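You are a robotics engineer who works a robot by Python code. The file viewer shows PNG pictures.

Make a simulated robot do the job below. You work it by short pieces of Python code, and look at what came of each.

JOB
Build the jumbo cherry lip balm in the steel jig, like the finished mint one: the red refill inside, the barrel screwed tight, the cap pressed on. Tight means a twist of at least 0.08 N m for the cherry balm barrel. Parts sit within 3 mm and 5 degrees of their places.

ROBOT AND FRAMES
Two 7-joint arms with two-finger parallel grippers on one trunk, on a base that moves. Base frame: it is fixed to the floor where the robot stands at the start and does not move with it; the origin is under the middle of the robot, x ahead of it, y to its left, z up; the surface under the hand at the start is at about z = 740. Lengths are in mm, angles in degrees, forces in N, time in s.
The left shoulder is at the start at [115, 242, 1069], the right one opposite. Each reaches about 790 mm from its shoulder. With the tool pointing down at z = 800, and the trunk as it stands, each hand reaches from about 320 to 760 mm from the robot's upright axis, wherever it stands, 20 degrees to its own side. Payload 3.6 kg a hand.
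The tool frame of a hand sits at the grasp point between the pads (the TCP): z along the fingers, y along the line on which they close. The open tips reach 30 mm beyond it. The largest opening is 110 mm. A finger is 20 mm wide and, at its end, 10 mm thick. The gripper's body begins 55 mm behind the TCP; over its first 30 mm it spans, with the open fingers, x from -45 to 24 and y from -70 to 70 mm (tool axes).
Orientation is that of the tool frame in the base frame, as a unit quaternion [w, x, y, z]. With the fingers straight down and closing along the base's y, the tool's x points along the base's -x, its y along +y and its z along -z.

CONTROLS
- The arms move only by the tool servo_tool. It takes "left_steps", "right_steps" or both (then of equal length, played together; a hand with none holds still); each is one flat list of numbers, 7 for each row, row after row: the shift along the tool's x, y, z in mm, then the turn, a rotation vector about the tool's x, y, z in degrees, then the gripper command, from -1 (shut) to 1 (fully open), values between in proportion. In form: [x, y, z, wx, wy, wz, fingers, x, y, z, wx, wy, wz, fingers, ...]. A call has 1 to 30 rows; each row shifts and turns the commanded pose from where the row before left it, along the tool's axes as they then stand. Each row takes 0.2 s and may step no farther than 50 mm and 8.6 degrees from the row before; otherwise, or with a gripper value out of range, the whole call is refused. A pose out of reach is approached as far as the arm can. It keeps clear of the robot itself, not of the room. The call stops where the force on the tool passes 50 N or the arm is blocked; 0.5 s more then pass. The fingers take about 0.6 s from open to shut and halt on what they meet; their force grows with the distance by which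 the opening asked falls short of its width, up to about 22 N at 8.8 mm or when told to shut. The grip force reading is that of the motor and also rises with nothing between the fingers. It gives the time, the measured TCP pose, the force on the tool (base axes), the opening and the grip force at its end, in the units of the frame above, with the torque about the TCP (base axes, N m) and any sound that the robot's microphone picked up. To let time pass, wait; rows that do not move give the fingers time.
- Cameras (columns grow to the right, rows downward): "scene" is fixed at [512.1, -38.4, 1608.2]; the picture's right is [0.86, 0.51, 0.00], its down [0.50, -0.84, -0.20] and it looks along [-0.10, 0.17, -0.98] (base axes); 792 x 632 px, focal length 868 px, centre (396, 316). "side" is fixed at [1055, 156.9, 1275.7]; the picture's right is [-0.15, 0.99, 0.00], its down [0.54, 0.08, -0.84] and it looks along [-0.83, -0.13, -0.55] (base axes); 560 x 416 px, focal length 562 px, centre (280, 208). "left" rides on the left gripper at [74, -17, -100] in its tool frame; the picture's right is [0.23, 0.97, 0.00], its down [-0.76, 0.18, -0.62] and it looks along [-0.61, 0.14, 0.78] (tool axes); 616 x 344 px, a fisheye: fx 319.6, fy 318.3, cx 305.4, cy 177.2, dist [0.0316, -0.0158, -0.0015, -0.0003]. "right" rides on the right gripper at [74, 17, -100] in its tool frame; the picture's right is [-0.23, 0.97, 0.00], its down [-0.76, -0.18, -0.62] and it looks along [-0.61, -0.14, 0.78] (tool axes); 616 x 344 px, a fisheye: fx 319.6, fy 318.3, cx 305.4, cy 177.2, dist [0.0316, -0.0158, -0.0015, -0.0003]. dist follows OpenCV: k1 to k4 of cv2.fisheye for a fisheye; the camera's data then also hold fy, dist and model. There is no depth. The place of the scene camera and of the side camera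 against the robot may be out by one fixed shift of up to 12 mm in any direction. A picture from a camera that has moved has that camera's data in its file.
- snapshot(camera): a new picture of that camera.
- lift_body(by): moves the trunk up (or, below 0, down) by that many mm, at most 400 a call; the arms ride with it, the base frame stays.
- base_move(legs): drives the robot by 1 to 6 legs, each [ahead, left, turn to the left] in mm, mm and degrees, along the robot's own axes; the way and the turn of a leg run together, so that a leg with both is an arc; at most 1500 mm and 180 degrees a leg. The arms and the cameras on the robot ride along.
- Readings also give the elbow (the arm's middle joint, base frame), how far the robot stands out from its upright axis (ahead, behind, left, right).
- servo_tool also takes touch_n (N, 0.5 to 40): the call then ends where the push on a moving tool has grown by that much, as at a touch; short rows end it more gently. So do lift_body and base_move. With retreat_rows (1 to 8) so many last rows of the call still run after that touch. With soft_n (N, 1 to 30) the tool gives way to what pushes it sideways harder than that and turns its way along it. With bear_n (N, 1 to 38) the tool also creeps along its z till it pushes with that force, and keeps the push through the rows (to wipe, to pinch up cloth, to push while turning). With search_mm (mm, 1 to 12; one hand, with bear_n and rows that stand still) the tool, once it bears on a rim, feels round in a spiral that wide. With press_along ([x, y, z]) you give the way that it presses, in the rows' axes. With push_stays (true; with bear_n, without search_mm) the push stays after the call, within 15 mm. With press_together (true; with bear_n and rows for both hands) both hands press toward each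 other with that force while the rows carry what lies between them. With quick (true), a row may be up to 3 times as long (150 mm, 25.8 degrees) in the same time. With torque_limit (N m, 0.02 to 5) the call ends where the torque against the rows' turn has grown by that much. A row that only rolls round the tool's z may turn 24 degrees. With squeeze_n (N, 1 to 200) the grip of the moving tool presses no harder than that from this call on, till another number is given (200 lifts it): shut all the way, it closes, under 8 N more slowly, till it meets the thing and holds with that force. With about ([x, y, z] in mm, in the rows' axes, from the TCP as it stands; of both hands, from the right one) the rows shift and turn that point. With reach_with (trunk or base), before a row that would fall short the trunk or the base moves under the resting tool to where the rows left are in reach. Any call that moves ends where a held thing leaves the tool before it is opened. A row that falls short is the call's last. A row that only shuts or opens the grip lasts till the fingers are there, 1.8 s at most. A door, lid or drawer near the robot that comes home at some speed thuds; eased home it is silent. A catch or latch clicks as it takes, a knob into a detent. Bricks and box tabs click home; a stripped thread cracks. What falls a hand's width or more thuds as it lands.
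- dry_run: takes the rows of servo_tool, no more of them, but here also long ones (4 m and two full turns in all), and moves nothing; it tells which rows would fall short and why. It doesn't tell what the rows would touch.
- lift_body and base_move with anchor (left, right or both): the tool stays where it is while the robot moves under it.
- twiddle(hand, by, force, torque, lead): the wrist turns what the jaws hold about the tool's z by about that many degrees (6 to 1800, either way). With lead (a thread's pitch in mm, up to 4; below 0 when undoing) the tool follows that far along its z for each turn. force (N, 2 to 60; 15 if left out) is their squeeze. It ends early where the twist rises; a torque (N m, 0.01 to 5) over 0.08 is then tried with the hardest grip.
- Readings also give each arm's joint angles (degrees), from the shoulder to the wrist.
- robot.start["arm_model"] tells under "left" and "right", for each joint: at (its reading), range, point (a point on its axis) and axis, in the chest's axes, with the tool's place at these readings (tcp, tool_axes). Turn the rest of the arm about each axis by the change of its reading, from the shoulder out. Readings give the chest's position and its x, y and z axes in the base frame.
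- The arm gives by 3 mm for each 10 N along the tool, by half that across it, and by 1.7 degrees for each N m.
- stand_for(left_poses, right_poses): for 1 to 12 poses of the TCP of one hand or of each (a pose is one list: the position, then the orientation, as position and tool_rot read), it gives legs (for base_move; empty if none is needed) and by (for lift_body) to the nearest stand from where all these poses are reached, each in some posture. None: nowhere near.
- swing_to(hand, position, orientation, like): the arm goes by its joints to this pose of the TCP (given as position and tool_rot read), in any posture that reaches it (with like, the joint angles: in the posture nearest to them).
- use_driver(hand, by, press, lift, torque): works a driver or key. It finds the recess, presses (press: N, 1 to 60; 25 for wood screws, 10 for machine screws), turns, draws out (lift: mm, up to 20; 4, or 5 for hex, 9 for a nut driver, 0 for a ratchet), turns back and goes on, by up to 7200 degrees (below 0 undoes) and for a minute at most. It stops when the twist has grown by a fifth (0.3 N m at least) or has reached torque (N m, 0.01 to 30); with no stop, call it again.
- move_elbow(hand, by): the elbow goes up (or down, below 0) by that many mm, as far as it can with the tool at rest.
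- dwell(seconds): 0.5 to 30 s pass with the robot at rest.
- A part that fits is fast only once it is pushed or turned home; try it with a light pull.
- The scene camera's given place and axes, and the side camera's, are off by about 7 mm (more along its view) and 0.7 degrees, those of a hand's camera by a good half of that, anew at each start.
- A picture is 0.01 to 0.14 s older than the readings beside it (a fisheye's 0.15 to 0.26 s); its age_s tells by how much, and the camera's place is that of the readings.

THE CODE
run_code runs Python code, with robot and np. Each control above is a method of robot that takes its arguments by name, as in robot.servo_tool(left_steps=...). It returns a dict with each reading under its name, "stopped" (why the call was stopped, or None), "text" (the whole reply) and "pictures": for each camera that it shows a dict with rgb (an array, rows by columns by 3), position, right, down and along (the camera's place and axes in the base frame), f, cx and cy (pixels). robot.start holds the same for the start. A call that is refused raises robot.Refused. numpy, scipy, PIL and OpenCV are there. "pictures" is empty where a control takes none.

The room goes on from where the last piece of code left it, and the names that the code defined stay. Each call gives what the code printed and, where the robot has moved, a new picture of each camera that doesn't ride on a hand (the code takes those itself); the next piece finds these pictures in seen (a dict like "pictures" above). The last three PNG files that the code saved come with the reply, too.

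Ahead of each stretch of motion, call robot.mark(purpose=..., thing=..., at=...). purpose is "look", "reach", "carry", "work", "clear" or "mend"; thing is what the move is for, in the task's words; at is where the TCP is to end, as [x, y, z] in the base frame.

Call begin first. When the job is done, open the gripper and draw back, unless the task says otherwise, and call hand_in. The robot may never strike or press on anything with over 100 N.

Request:
begin()

```text
The code runs in /workdir/runs/start0.
clock: 0.0
left_position: [399.4, 247.5, 1048.3]
left_tool_rot: [0.0, 0.0, 1.0, 0.0]
left_force: [0.3, 0.4, -0.3]
left_ft_torque: [-0.03, 0.01, 0.03]
left_grip_width: 110.0
left_grasp_force: 0.1
left_joint angles: [138.5, 59.8, -92.5, 124.9, 163.9, -126.8, 112.7]
left_elbow: [267.6, 496.2, 1169.4]
right_position: [457.8, -129.3, 1045.5]
right_tool_rot: [-0.001, 0.0, 1.0, 0.001]
right_force: [-0.2, -0.5, -0.2]
right_ft_torque: [-0.03, 0.0, -0.03]
right_grip_width: 110.2
right_grasp_force: 0.1
right_joint angles: [138.4, 34.5, -98.4, 108.8, -97.5, 111.8, -143.8]
right_elbow: [346.6, -396.0, 1212.7]
trunk travel left (down, up): [-188.0, 576.0]
robot x, y, heading: [0.8, 1.1, 0.0]
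stands out: [515.0, 270.0, 560.0, 459.0]
chest position: [96.5, -0.3, 1075.7]
chest axes: [[0.9638, 0.0, -0.2666], [0.0, 1.0, -0.0001], [0.2666, 0.0001, 0.9638]]
at 0 s; pictures: scene, side
```

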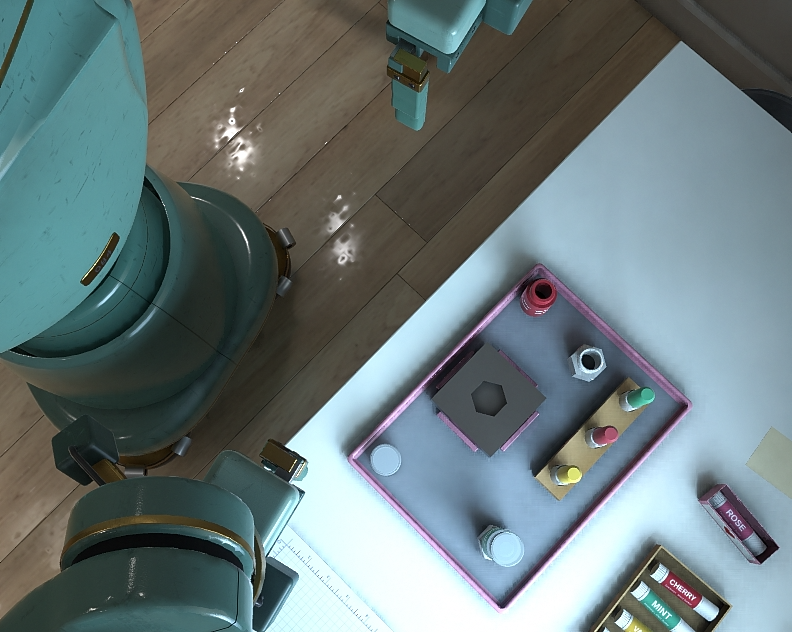

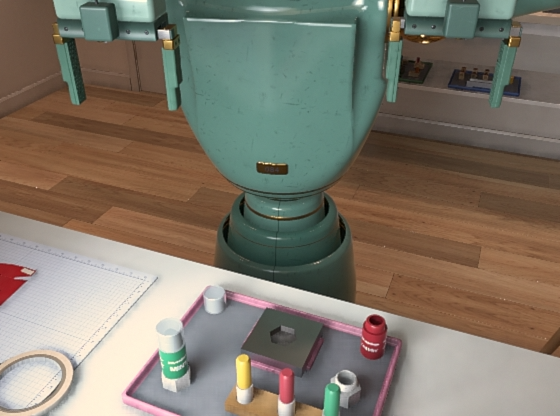

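```python
from PIL import Image
import cv2
st=robot.start
print(st.keys())
for k,p in st['pictures'].items():
    print(k,{a:(b if a!='rgb' else b.shape) for a,b in p.items()})
def crop(p,box,s,name):
    im=Image.fromarray(np.asarray(p['rgb']).astype(np.uint8)).crop(box)
    im=im.resize((int(im.width*s),int(im.height*s)),Image.BICUBIC); im.save(name)
S0=st['pictures']['scene']; D0=st['pictures']['side']
crop(S0,(330,240,710,630),3,'a.png')
crop(D0,(110,270,420,416),4,'b.png')
print(st['arm_model'])
```

```text
dict_keys(['stopped', 'text', 'clock', 'left_position', 'left_tool_rot', 'left_force', 'left_ft_torque', 'left_grip_width', 'left_grasp_force', 'left_joint angles', 'left_elbow', 'right_position', 'right_tool_rot', 'right_force', 'right_ft_torque', 'right_grip_width', 'right_grasp_force', 'right_joint angles', 'right_elbow', 'trunk travel left (down, up)', 'robot x, y, heading', 'stands out', 'chest position', 'chest axes', 'pictures', 'arm_model'])
scene {'position': array([ 512.1,  -38.4, 1608.2]), 'right': array([0.8582, 0.5134, 0.    ]), 'down': array([ 0.5029, -0.8408, -0.2004]), 'along': array([-0.1029,  0.172 , -0.9797]), 'f': 868.2, 'cx': 396.0, 'cy': 316.0, 'age_s': 0.026, 'rgb': (632, 792, 3)}
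right {'position': array([ 382.2, -110.6, 1147.3]), 'right': array([ 0.2265,  0.974 , -0.0028]), 'down': array([ 0.7615, -0.1753,  0.624 ]), 'along': array([ 0.6073, -0.1434, -0.7814]), 'f': 319.6, 'cx': 305.4, 'cy': 177.2, 'fy': 318.3, 'dist': array([ 0.0316, -0.0158, -0.0015, -0.0003]), 'model': 'fisheye', 'age_s': 0.201, 'rgb': (344, 616, 3)}
left {'position': array([ 326.4,  231.8, 1147.7]), 'right': array([-0.2275,  0.9737, -0.0017]), 'down': array([0.7614, 0.1789, 0.623 ]), 'along': array([ 0.607 ,  0.1404, -0.7822]), 'f': 319.6, 'cx': 305.4, 'cy': 177.2, 'fy': 318.3, 'dist': array([ 0.0316, -0.0158, -0.0015, -0.0003]), 'model': 'fisheye', 'age_s': 0.227, 'rgb': (344, 616, 3)}
side {'position': array([1055. ,  156.9, 1275.7]), 'right': array([-0.1523,  0.9883,  0.    ]), 'down': array([ 0.5434,  0.0837, -0.8353]), 'along': array([-0.8255, -0.1272, -0.5499]), 'f': 561.5, 'cx': 280.0, 'cy': 208.0, 'age_s': 0.023, 'rgb': (416, 560, 3)}
{'left': {'at': [138.49, 59.83, -92.48, 124.86, 163.86, -126.82, 112.7], 'range': [[-66.0, 170.0], [-23.0, 147.0], [-147.0, 147.0], [2.0, 144.0], [-164.0, 164.0], [-164.0, 164.0], [-172.0, 172.0]], 'point': [[19.3, 173.6, 0.1], [19.3, 241.6, 0.1], [50.4, 322.6, 35.4], [140.8, 496.7, 135.7], [187.0, 425.5, 181.9], [246.8, 248.0, 239.1], [261.5, 248.0, 186.1]], 'axis': [[0.0, -1.0, -0.0001], [-0.7492, -0.0001, 0.6623], [-0.3329, -0.8645, -0.3766], [0.7237, 0.0218, -0.6897], [-0.3057, 0.9062, -0.2921], [-0.9038, 0.3335, 0.2682], [-0.2673, 0.0007, 0.9636]], 'slides': [False, False, False, False, False, False, False], 'tcp': [297.6, 247.9, 56.1], 'tool_axes': [[-0.9636, -0.0013, -0.2672], [-0.0011, 1.0, -0.001], [0.2673, -0.0007, -0.9636]]}, 'right': {'at': [138.41, 34.55, -98.45, 108.82, -97.53, 111.79, -143.81], 'range': [[-66.0, 170.0], [-23.0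, 147.0], [-147.0, 147.0], [2.0, 144.0], [-164.0, 164.0], [-164.0, 164.0], [-172.0, 172.0]], 'point': [[19.3, -173.7, 0.1], [19.3, -241.8, 0.1], [70.4, -294.9, 57.8], [203.8, -395.0, 201.8], [249.2, -315.0, 231.7], [304.1, -128.2, 252.5], [318.7, -128.2, 199.5]], 'axis': [[0.0, -1.0, -0.0001], [0.7483, 0.0001, -0.6633], [0.5463, -0.5672, 0.6163], [-0.685, 0.121, 0.7185], [0.28, 0.9541, 0.1063], [-0.3597, 0.6987, -0.6184], [0.2662, -0.0002, -0.9639]], 'slides': [False, False, False, False, False, False, False], 'tcp': [354.6, -128.2, 69.3], 'tool_axes': [[-0.9639, -0.0001, -0.2662], [0.0, 1.0, -0.0002], [0.2662, -0.0002, -0.9639]]}}
at 0 s; pictures: a.png, b.png
```

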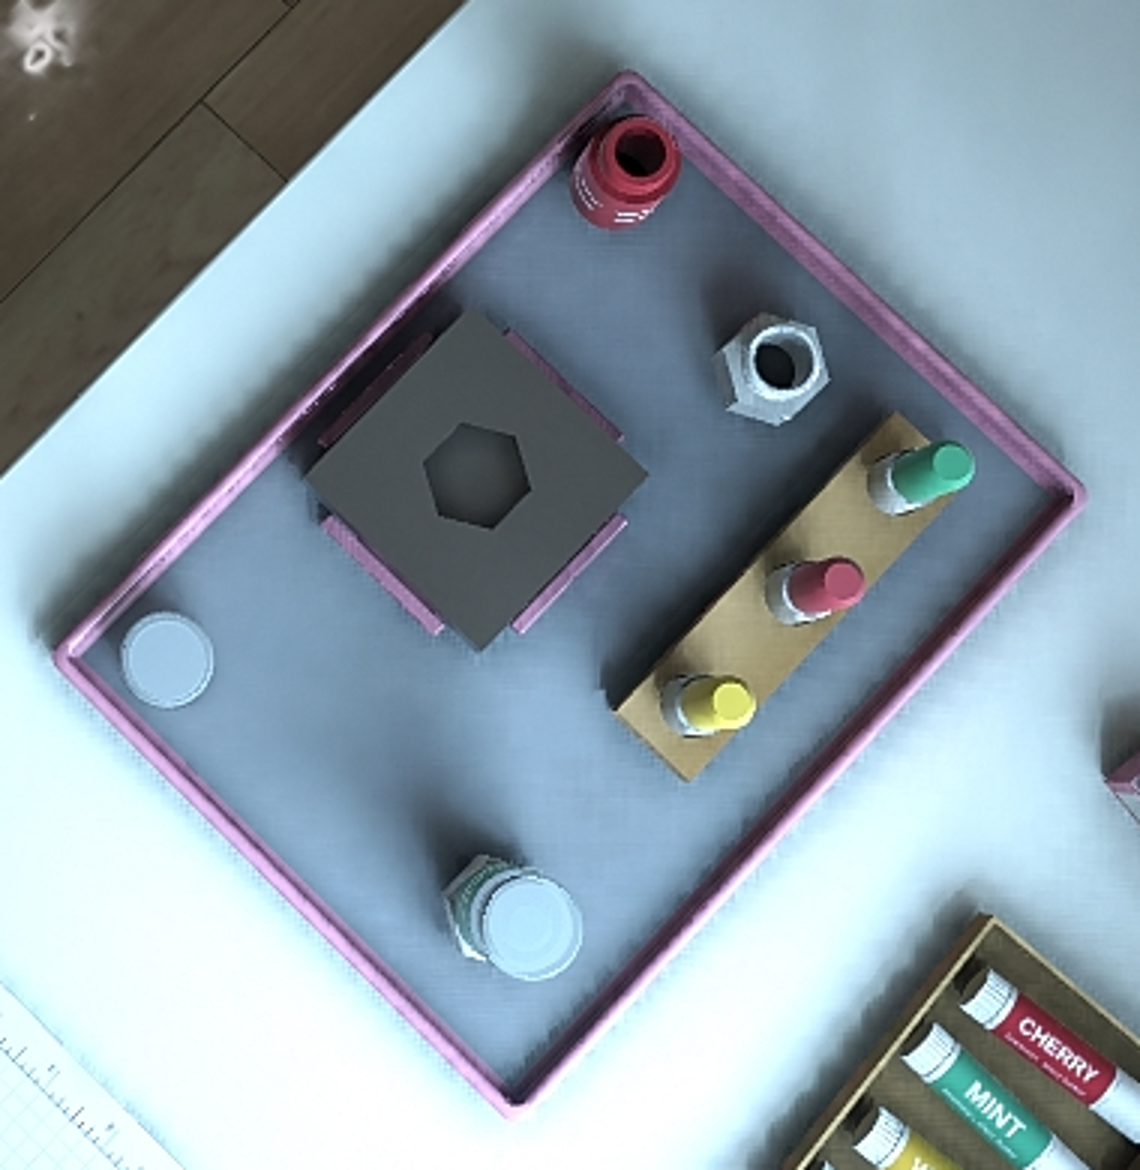

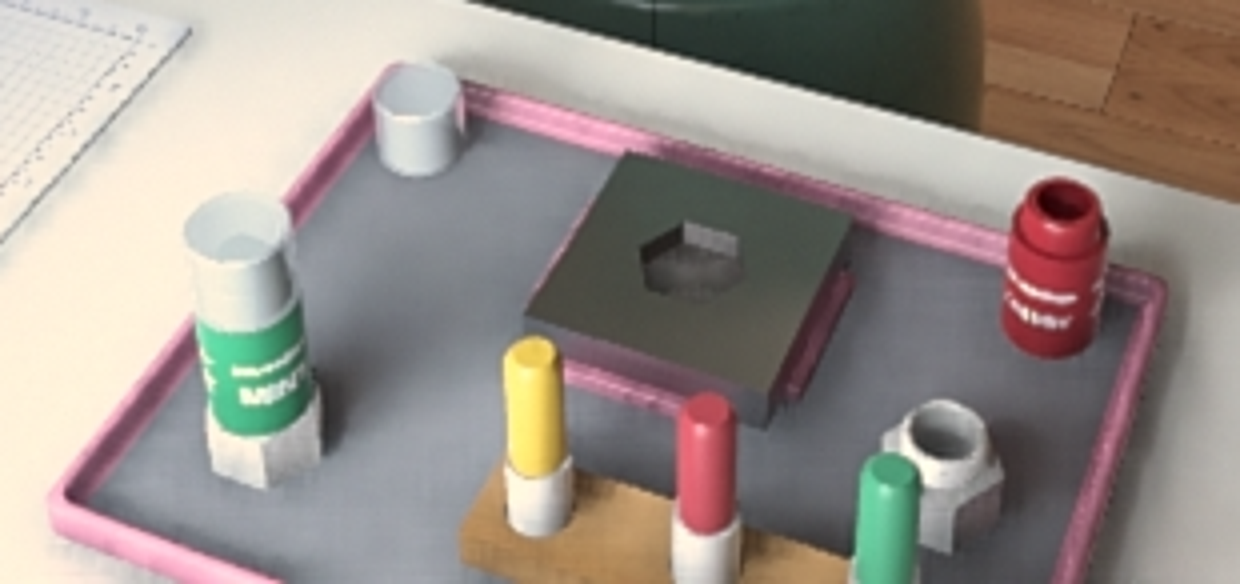

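```python
R0=st['pictures']['right']; L0=st['pictures']['left']
crop(R0,(0,0,616,344),2.2,'a.png')
crop(L0,(0,0,616,344),2.2,'b.png')
```

```text
at 0 s; pictures: a.png, b.png
```

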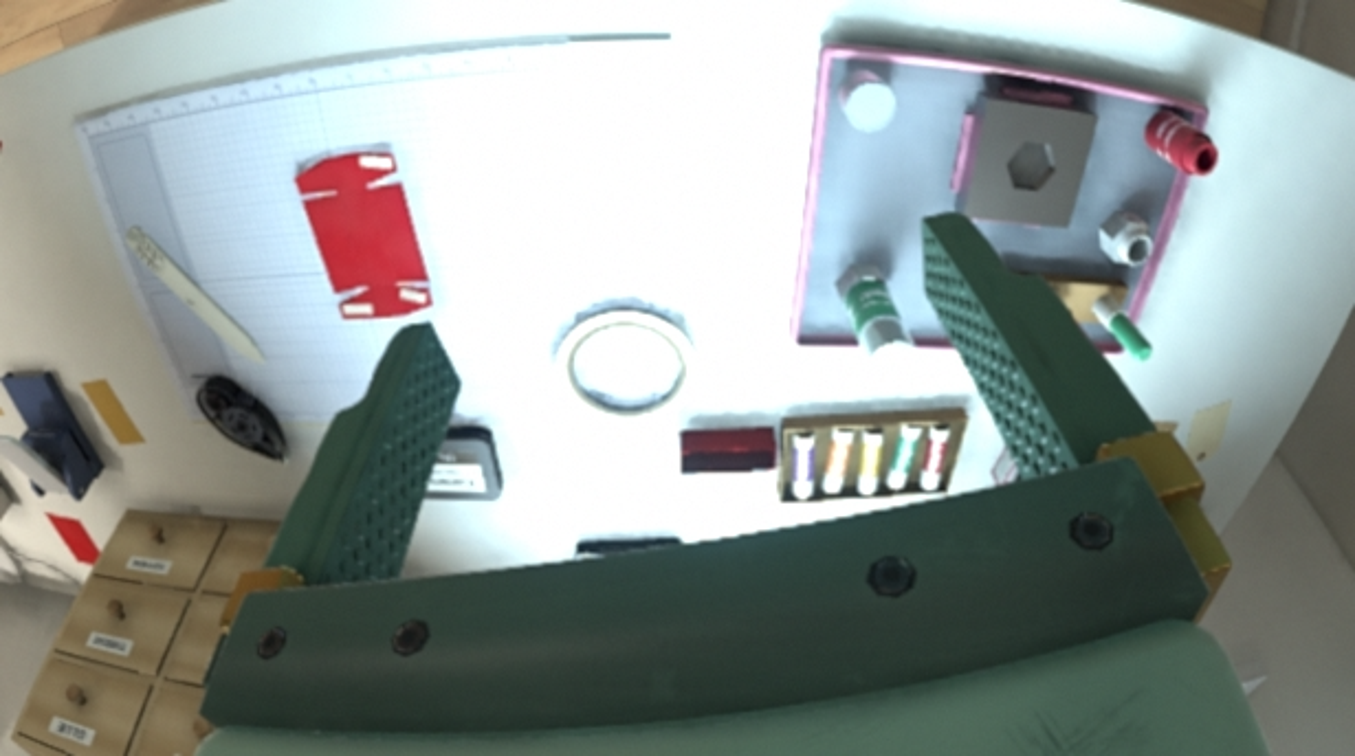

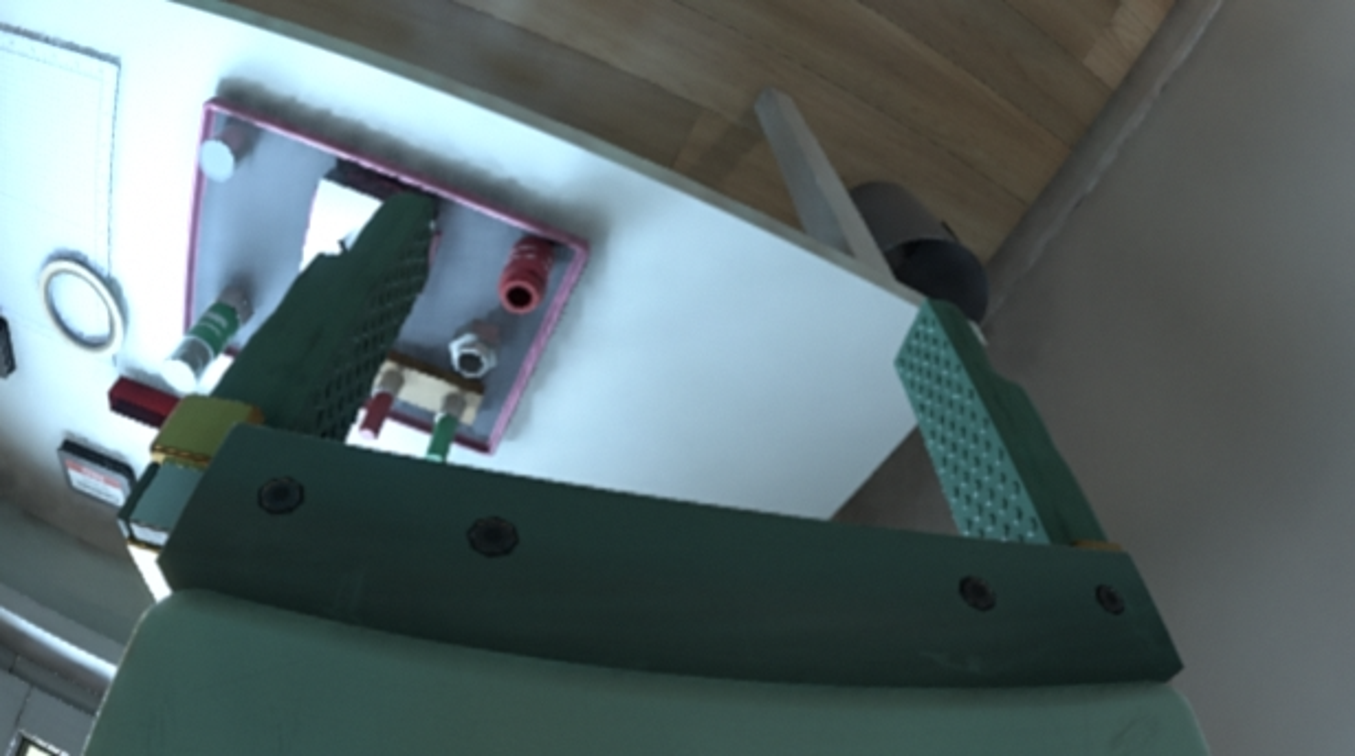

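```python
from PIL import ImageDraw
from scipy.spatial.transform import Rotation as Rot
from scipy.optimize import least_squares
def camR(p): return np.array([p['right'],p['down'],p['along']],float)
def ray(p,u,v):
    if p.get('model')=='fisheye':
        x=(u-p['cx'])/p['f']; y=(v-p['cy'])/p['fy']; td=np.hypot(x,y); t=td; k=p['dist']
        for _ in range(20):
            t=td/(1+k[0]*t**2+k[1]*t**4+k[2]*t**6+k[3]*t**8)
        d=np.array([np.sin(t)*x/max(td,1e-9),np.sin(t)*y/max(td,1e-9),np.cos(t)])
    else:
        d=np.array([(u-p['cx'])/p['f'],(v-p['cy'])/p['f'],1.]); d/=np.linalg.norm(d)
    return camR(p).T@d
def proj(p,X):
    X=np.atleast_2d(np.asarray(X,float)); c=(X-p['position'])@camR(p).T
    if p.get('model')=='fisheye':
        r=np.hypot(c[:,0],c[:,1]); t=np.arctan2(r,c[:,2]); k=p['dist']
        td=t*(1+k[0]*t**2+k[1]*t**4+k[2]*t**6+k[3]*t**8); s=td/np.maximum(r,1e-9)
        return np.c_[p['cx']+p['f']*c[:,0]*s,p['cy']+p['fy']*c[:,1]*s]
    return np.c_[p['cx']+p['f']*c[:,0]/c[:,2],p['cy']+p['f']*c[:,1]/c[:,2]]
def onz(p,u,v,z):
    d=ray(p,u,v); return p['position']+d*(z-p['position'][2])/d[2]
def tri(obs):
    A=np.zeros((3,3)); b=np.zeros(3)
    for p,u,v in obs:
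        d=ray(p,u,v); M=np.eye(3)-np.outer(d,d); A+=M; b+=M@p['position']
    X=np.linalg.solve(A,b)
    return X,[np.round(proj(p,X)[0]-[u,v],1) for p,u,v in obs]
def zoom(p,box,s,name=None,curves=(),gamma=1.0,tick=10):
    a=np.asarray(p['rgb']).astype(float)
    a=(255*(a/255)**gamma).astype(np.uint8)
    im=Image.fromarray(a).crop(box); im=im.resize((int(im.width*s),int(im.height*s)),Image.BICUBIC)
    d=ImageDraw.Draw(im)
    # pixel centre convention: pixel (i,j) centre is at coordinate (i,j)
    f=lambda u,v:((u-box[0]+.5)*s,(v-box[1]+.5)*s)
    for u in range(-(-box[0]//tick)*tick,box[2],tick):
        x=f(u,0)[0]; d.line([x,0,x,7],fill=(255,255,0)); d.text((x+2,7),str(u),fill=(255,128,0))
    for v in range(-(-box[1]//tick)*tick,box[3],tick):
        y=f(0,v)[1]; d.line([0,y,7,y],fill=(255,255,0)); d.text((9,y-5),str(v),fill=(255,128,0))
    for c in curves:
        uv=proj(p,c)
        pts=[f(*q) for q in uv]
        if len(pts)==1:
            x,y=pts[0]; d.line([x-4,y,x+4,y],fill=(0,255,0)); d.line([x,y-4,x,y+4],fill=(0,255,0))
        else: d.line(pts,fill=(0,255,0),width=1)
    if name: im.save(name)
    return im
zoom(S0,(420,330,560,470),8,'a.png',gamma=.7)
zoom(S0,(510,260,670,460),6,'b.png',gamma=.8)
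zoom(D0,(220,295,410,416),7,'c.png',gamma=.8)
```

```text
at 0 s; pictures: a.png, b.png, c.png
```

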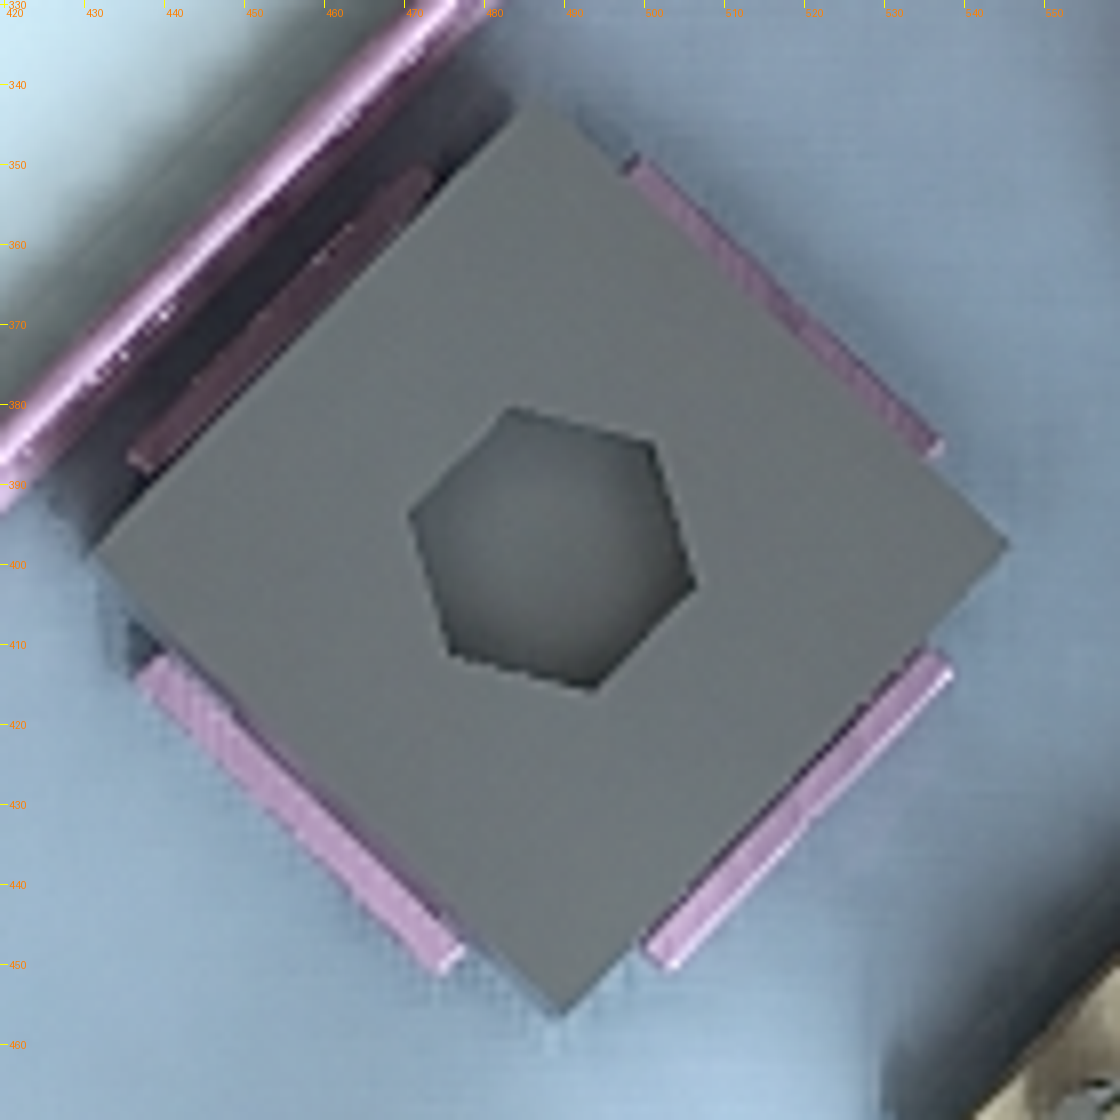

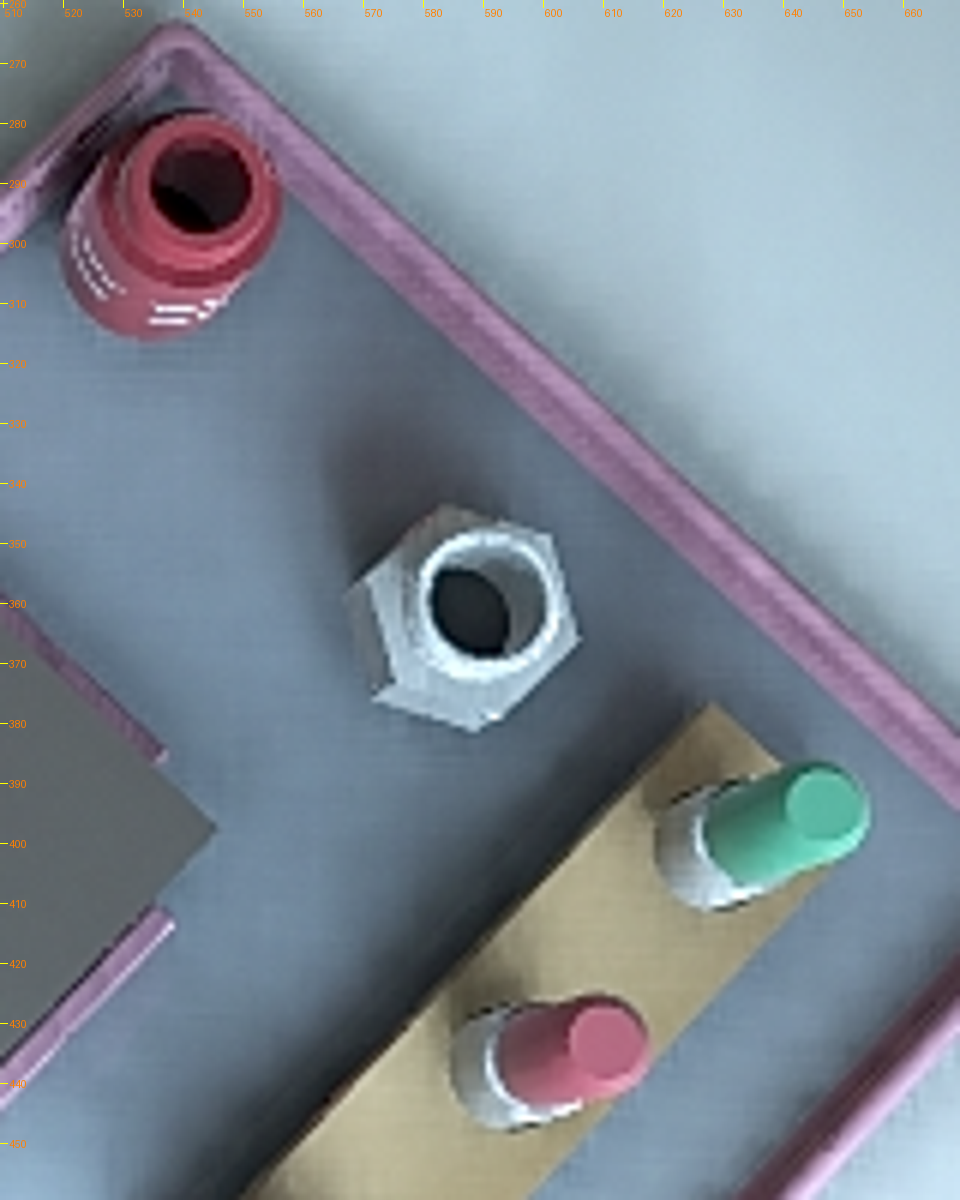

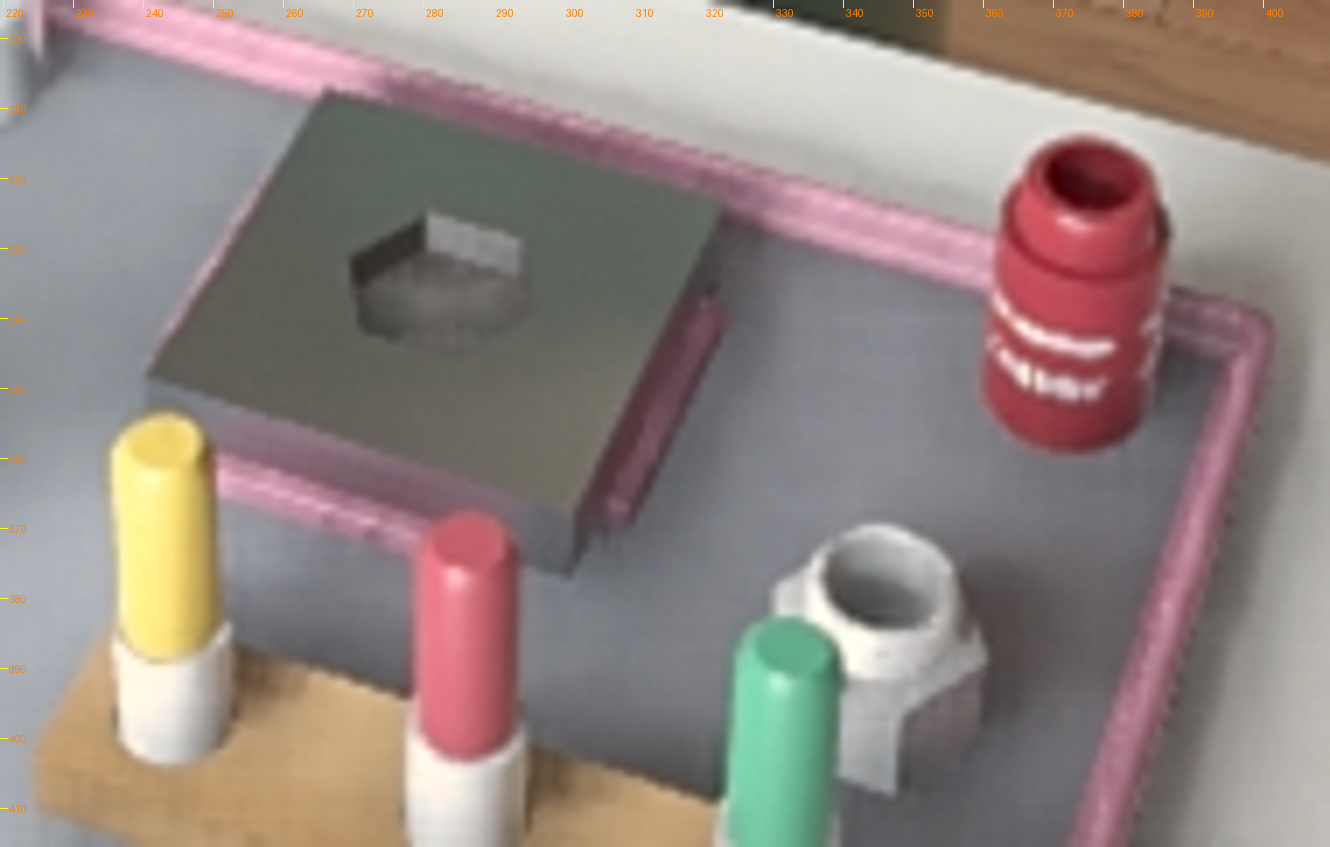

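```python
zoom(R0,(350,10,570,175),6,'a.png',gamma=1.0)
zoom(L0,(65,35,285,215),6,'b.png',gamma=.8)
i1=zoom(S0,(340,430,540,620),4,None,gamma=1.2)
i2=zoom(D0,(115,275,240,416),5,None,gamma=1.2)
im=Image.new('RGB',(i1.width+i2.width,max(i1.height,i2.height))); im.paste(i1,(0,0)); im.paste(i2,(i1.width,0)); im.save('c.png')
```

```text
at 0 s; pictures: a.png, b.png, c.png
```

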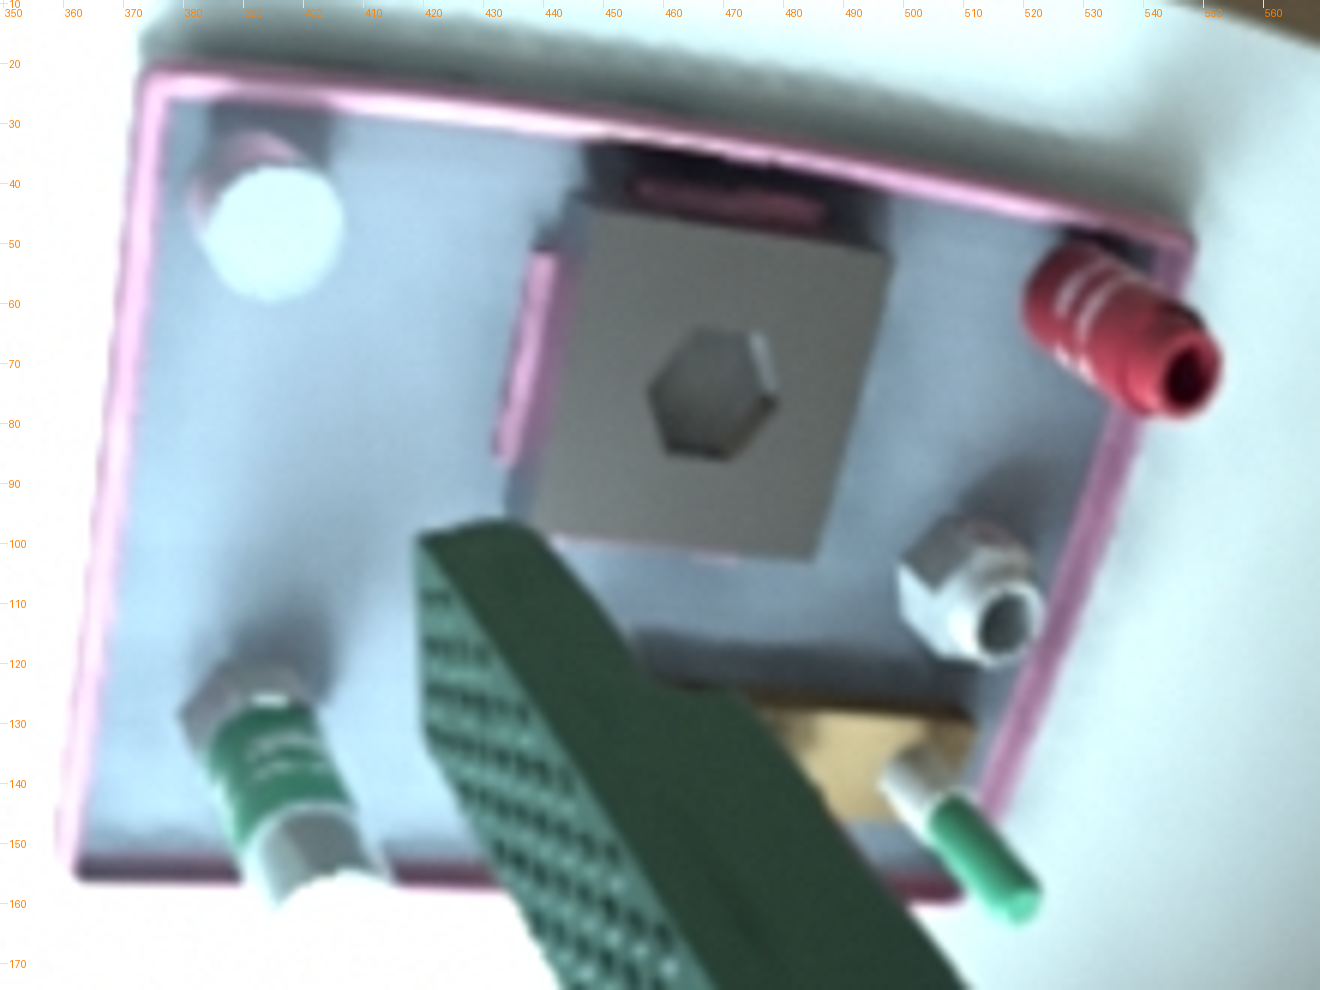

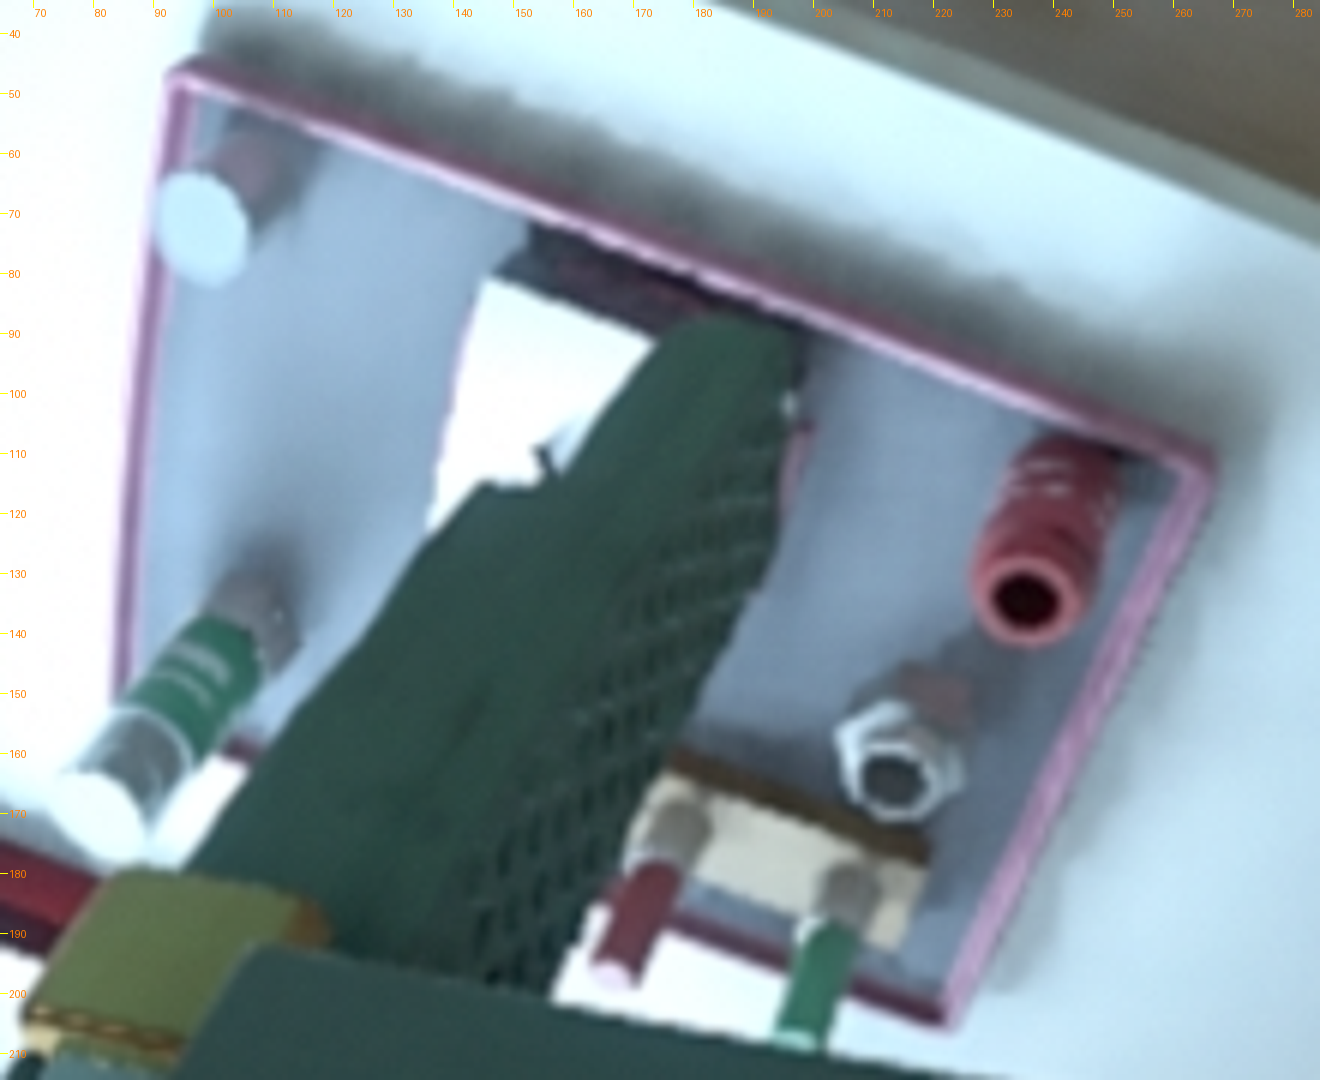

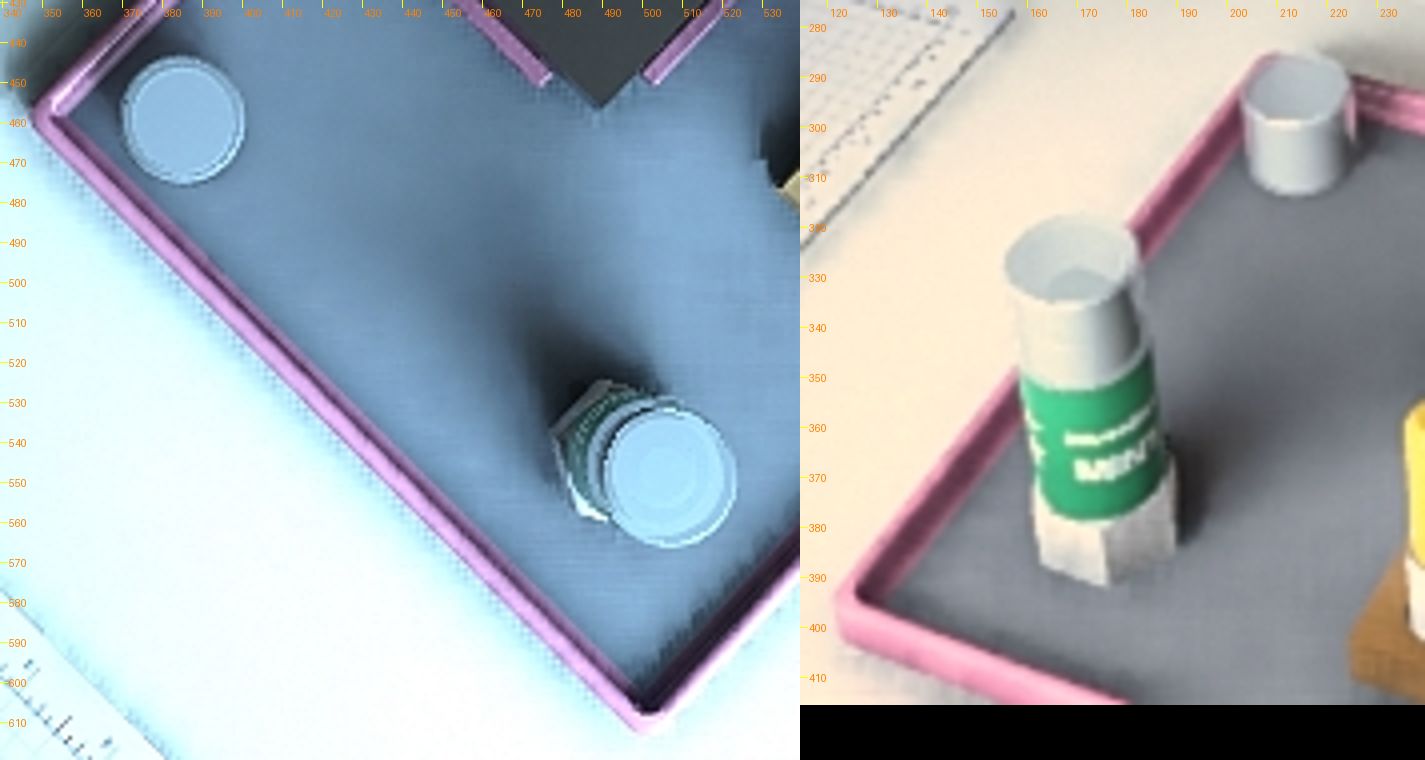

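```python
def q2R(q): return Rot.from_quat([q[1],q[2],q[3],q[0]]).as_matrix()
views={'S0':('scene',S0),'D0':('side',D0),'R0':('right',R0),'L0':('left',L0)}
OBS={
'jT':{'S0':(486.6,341.0),'D0':(322.9,323.8),'R0':(498.3,52.3)},
'jR':{'S0':(545.75,397.4),'D0':(301.5,367.4),'R0':(485,103)},
'jB':{'S0':(489.1,456.9),'D0':(240.5,347.8)},
'jL':{'S0':(430.75,398.25),'D0':(266.2,307.4),'R0':(448.5,44.2),'L0':(145.5,80.7)},
'hex':{'S0':(488.6,398.1),'R0':(468.2,75)},
'barrel':{'S0':(543,290.2),'D0':(374.9,319.9),'R0':(547.3,71.8),'L0':(235.5,134.5)},
'base':{'S0':(591,360),'D0':(345.2,377.8),'R0':(517,113.2),'L0':(213.3,164.5)},
'green':{'S0':(646.7,393),'D0':(332.2,386.6),'R0':(519.5,160.3)},
'red':{'S0':(610.3,432.5),'D0':(286.2,371.4),'L0':(166.5,196.8)},
'cap':{'S0':(385.5,459.5),'D0':(213.7,291.9),'R0':(395.2,48.3),'L0':(98.2,72.7)},
'mint':{'S0':(507,548.5),'D0':(168.7,326.3),'L0':(80.7,170.7)},
'tL':{'S0':(350,457.8),'R0':(375,22.8),'L0':(94.5,47.5)},
'tT':{'S0':(539.2,265.3),'D0':(398.8,340.2),'R0':(547,50),'L0':(265,112.8)},
'tB':{'S0':(501,610),'D0':(124.5,393.9)},
}
CAMS=['scene','side','left','right']
CAL={c:np.zeros(6) for c in CAMS}
def cor(p,c):
    e=CAL[c] if isinstance(c,str) else c
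    R=camR(p); q=dict(p)
    q['position']=p['position']+R.T@e[:3]
    R2=Rot.from_rotvec(np.radians(e[3:])).as_matrix()@R
    q['right'],q['down'],q['along']=R2
    return q
def BA(extra=None,verbose=True):
    names=list(OBS)
    X0=[tri([(cor(views[v][1],views[v][0]),*uv[:2]) for v,uv in OBS[n].items()])[0] for n in names]
    def res(x):
        cal={c:x[6*i:6*i+6] for i,c in enumerate(CAMS)}
        P=dict(zip(names,x[24:].reshape(-1,3)))
        cv={v:cor(p,cal[c]) for v,(c,p) in views.items()}
        r=[]
        for n in names:
            for v,uv in OBS[n].items():
                r+=list((proj(cv[v],P[n])[0]-uv[:2])/(1.0 if n[0]=='t' else 0.5))
        for c in CAMS:
            s=(8,.5) if c in('scene','side') else (2.5,.3)
            r+=list(cal[c][:3]/s[0])+list(cal[c][3:]/s[1])
        zs=np.array([P[k][2] for k in('jT','jR','jB','jL','hex')]); r+=list((zs-zs.mean())/.2)
        if extra: r+=list(extra(P,cal,cv))
        return np.array(r)
    s=least_squares(res,np.r_[np.concatenate([CAL[c] for c in CAMS]),np.ravel(X0)])
    for i,c in enumerate(CAMS): CAL[c]=s.x[6*i:6*i+6]
    P=dict(zip(names,s.x[24:].reshape(-1,3)))
    sd=np.sqrt(np.diag(np.linalg.inv(s.jac.T@s.jac)))
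    if verbose:
        for i,c in enumerate(CAMS): print(c,CAL[c].round(2),sd[6*i:6*i+6].round(2))
        for i,n in enumerate(names):
            print(n,P[n].round(1),sd[24+3*i:27+3*i].round(1),{v:tuple((proj(cor(views[v][1],views[v][0]),P[n])[0]-uv[:2]).round(1).tolist()) for v,uv in OBS[n].items()})
    return P
P=BA()
Sc=cor(S0,'scene'); Dc=cor(D0,'side')
hv=np.array([onz(Sc,420+x/8-.5,330+y/8-.5,P['hex'][2]) for x,y in [(511,406),(653,441),(697,585),(596,692),(451,656),(408,513)]])
d=hv-hv.mean(0); print(np.hypot(d[:,0],d[:,1]),np.degrees(np.arctan2(d[:,1],d[:,0]))%60)
for a,b in(('jT','jR'),('jR','jB'),('jB','jL'),('jL','jT')):
    d=P[b]-P[a]; print(np.linalg.norm(d),np.degrees(np.arctan2(d[1],d[0])))
```

```text
scene [ 5.52 14.    2.73  0.24 -0.33  0.07] [4.81 4.7  3.96 0.31 0.32 0.23]
side [-2.19  1.3  -3.74 -0.33  0.3  -0.29] [3.49 4.28 5.24 0.29 0.24 0.29]
left [-0.26 -0.31 -1.1  -0.03  0.02 -0.05] [2.23 2.1  2.03 0.24 0.25 0.21]
right [ 1.25 -0.92 -0.45 -0.01 -0.13 -0.06] [2.19 2.08 2.04 0.25 0.24 0.22]
jT [531.2 125.4 757.1] [2.5 2.3 4.3] {'S0': (0.4, 0.2), 'D0': (-0.0, -0.6), 'R0': (0.1, -0.2)}
jR [608.  106.8 757.2] [2.8 2.3 4.3] {'S0': (0.1, -0.2), 'D0': (-0.2, 0.2), 'R0': (-0.1, -0.2)}
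jB [588.7  28.7 757.1] [2.7 2.3 4.3] {'S0': (-0.0, -0.4), 'D0': (-0.5, 0.3)}
jL [512.4  48.2 757.1] [2.4 2.2 4.3] {'S0': (0.3, 0.1), 'D0': (0.3, -0.3), 'R0': (-0.5, -0.0), 'L0': (0.3, -0.2)}
hex [560.3  77.4 757.1] [2.6 2.3 4.3] {'S0': (-0.0, -0.1), 'R0': (-0.1, 0.1)}
barrel [552.3 189.2 792.3] [2.6 2.4 4.1] {'S0': (0.1, -0.3), 'D0': (0.0, 0.1), 'R0': (-0.1, 0.2), 'L0': (-0.3, -0.2)}
base [626.6 158.7 770.1] [2.9 2.4 4.2] {'S0': (-0.1, -0.2), 'D0': (-0.1, 0.1), 'R0': (-0.1, 0.2), 'L0': (0.1, 0.0)}
green [679.  146.3 816.1] [3.2 2.4 3.9] {'S0': (-0.2, 0.3), 'D0': (0.1, 0.1), 'R0': (0.5, -0.0)}
red [667.1  97.8 816.6] [3.1 2.3 3.9] {'S0': (-0.3, 0.1), 'D0': (0.2, 0.1), 'L0': (-0.0, 0.4)}
cap [504.8 -25.3 767.2] [2.4 2.3 4.4] {'S0': (-0.1, 0.0), 'D0': (0.1, 0.3), 'R0': (0.2, -0.2), 'L0': (-0.4, 0.1)}
mint [635.3 -38.1 830.5] [2.9 2.3 3.9] {'S0': (0.1, 0.2), 'D0': (0.1, -0.2), 'L0': (0.3, -0.2)}
tL [474.  -41.7 747.2] [2.4 2.4 5. ] {'S0': (-0.3, 0.6), 'R0': (0.8, 0.1), 'L0': (0.1, -0.4)}
tT [537.5 222.4 747.2] [2.7 2.7 4.6] {'S0': (-0.6, 0.0), 'D0': (-0.2, 0.2), 'R0': (0.2, 0.1), 'L0': (0.4, 0.6)}
tB [669.5 -88.8 749.7] [3.3 2.7 4.8] {'S0': (-0.0, 0.2), 'D0': (0.2, -0.0)}
[18.09224792 18.19784065 18.05526557 18.11316915 18.19416014 18.10230016] [16.07700802 17.26192731 16.66711181 16.58714092 16.8794459  17.06206953]
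78.99040478672586 -13.601873722593242
80.46651132806534 -103.84843836657332
78.76881572851327 165.65107322077597
79.43888711221105 76.31299220511191
at 0 s; pictures: none, as the robot has not moved
```

```python
def circ(c,r,z,n=48,a0=0):
    t=np.radians(a0)+np.linspace(0,2*np.pi,n+1); return np.c_[c[0]+r*np.cos(t),c[1]+r*np.sin(t),np.full(n+1,z)]
bv=np.array([onz(Sc,510+x/6-.5,260+y/6-.5,760) for x,y in [(550,533),(582,638),(502,713),(392,680),(362,578),(443,505)]])
d=bv-bv.mean(0); print(bv.mean(0),np.hypot(d[:,0],d[:,1]),np.degrees(np.arctan2(d[:,1],d[:,0]))%60)
ab=np.mean(np.degrees(np.arctan2(d[:,1],d[:,0]))%60)
cv_=[circ(P['base'],17.3,760,6,ab),circ(P['base'],17.3,740,6,ab),circ(P['base'],12,770),circ(P['base'],9.5,770),
 circ(P['barrel'],14.5,740),circ(P['barrel'],14.5,780),circ(P['barrel'],8,792.3),circ(P['barrel'],12,790),
 circ(P['cap'],15,767),circ(P['cap'],15,740),
 circ(P['mint'],15,830.5),circ(P['mint'],15,802),circ(P['mint'],15,760),circ(P['mint'],17.3,740,6,20),
 circ(P['red'],7.5,815),circ(P['red'],9,774),circ(P['red'],9,753),circ(P['green'],9,774),circ(P['green'],9,753),
 circ(P['hex'],18.1,757,6,16.5),circ(P['hex'],18.1,747,6,16.5)]
zoom(Dc,(140,275,410,416),5.5,'a.png',cv_)
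zoom(Sc,(460,260,670,460),6,'b.png',cv_)
zoom(cor(L0,'left'),(65,35,285,215),6,'c.png',cv_,gamma=.8)
```

```text
[625.95742935 158.99355165 760.        ] [18.21461494 18.49007184 17.81599199 18.05395988 18.44652358 17.46437318] [13.64487926 15.22346836 14.41548976 12.2369726  15.56143232 14.13195455]
at 0 s; pictures: a.png, b.png, c.png
```

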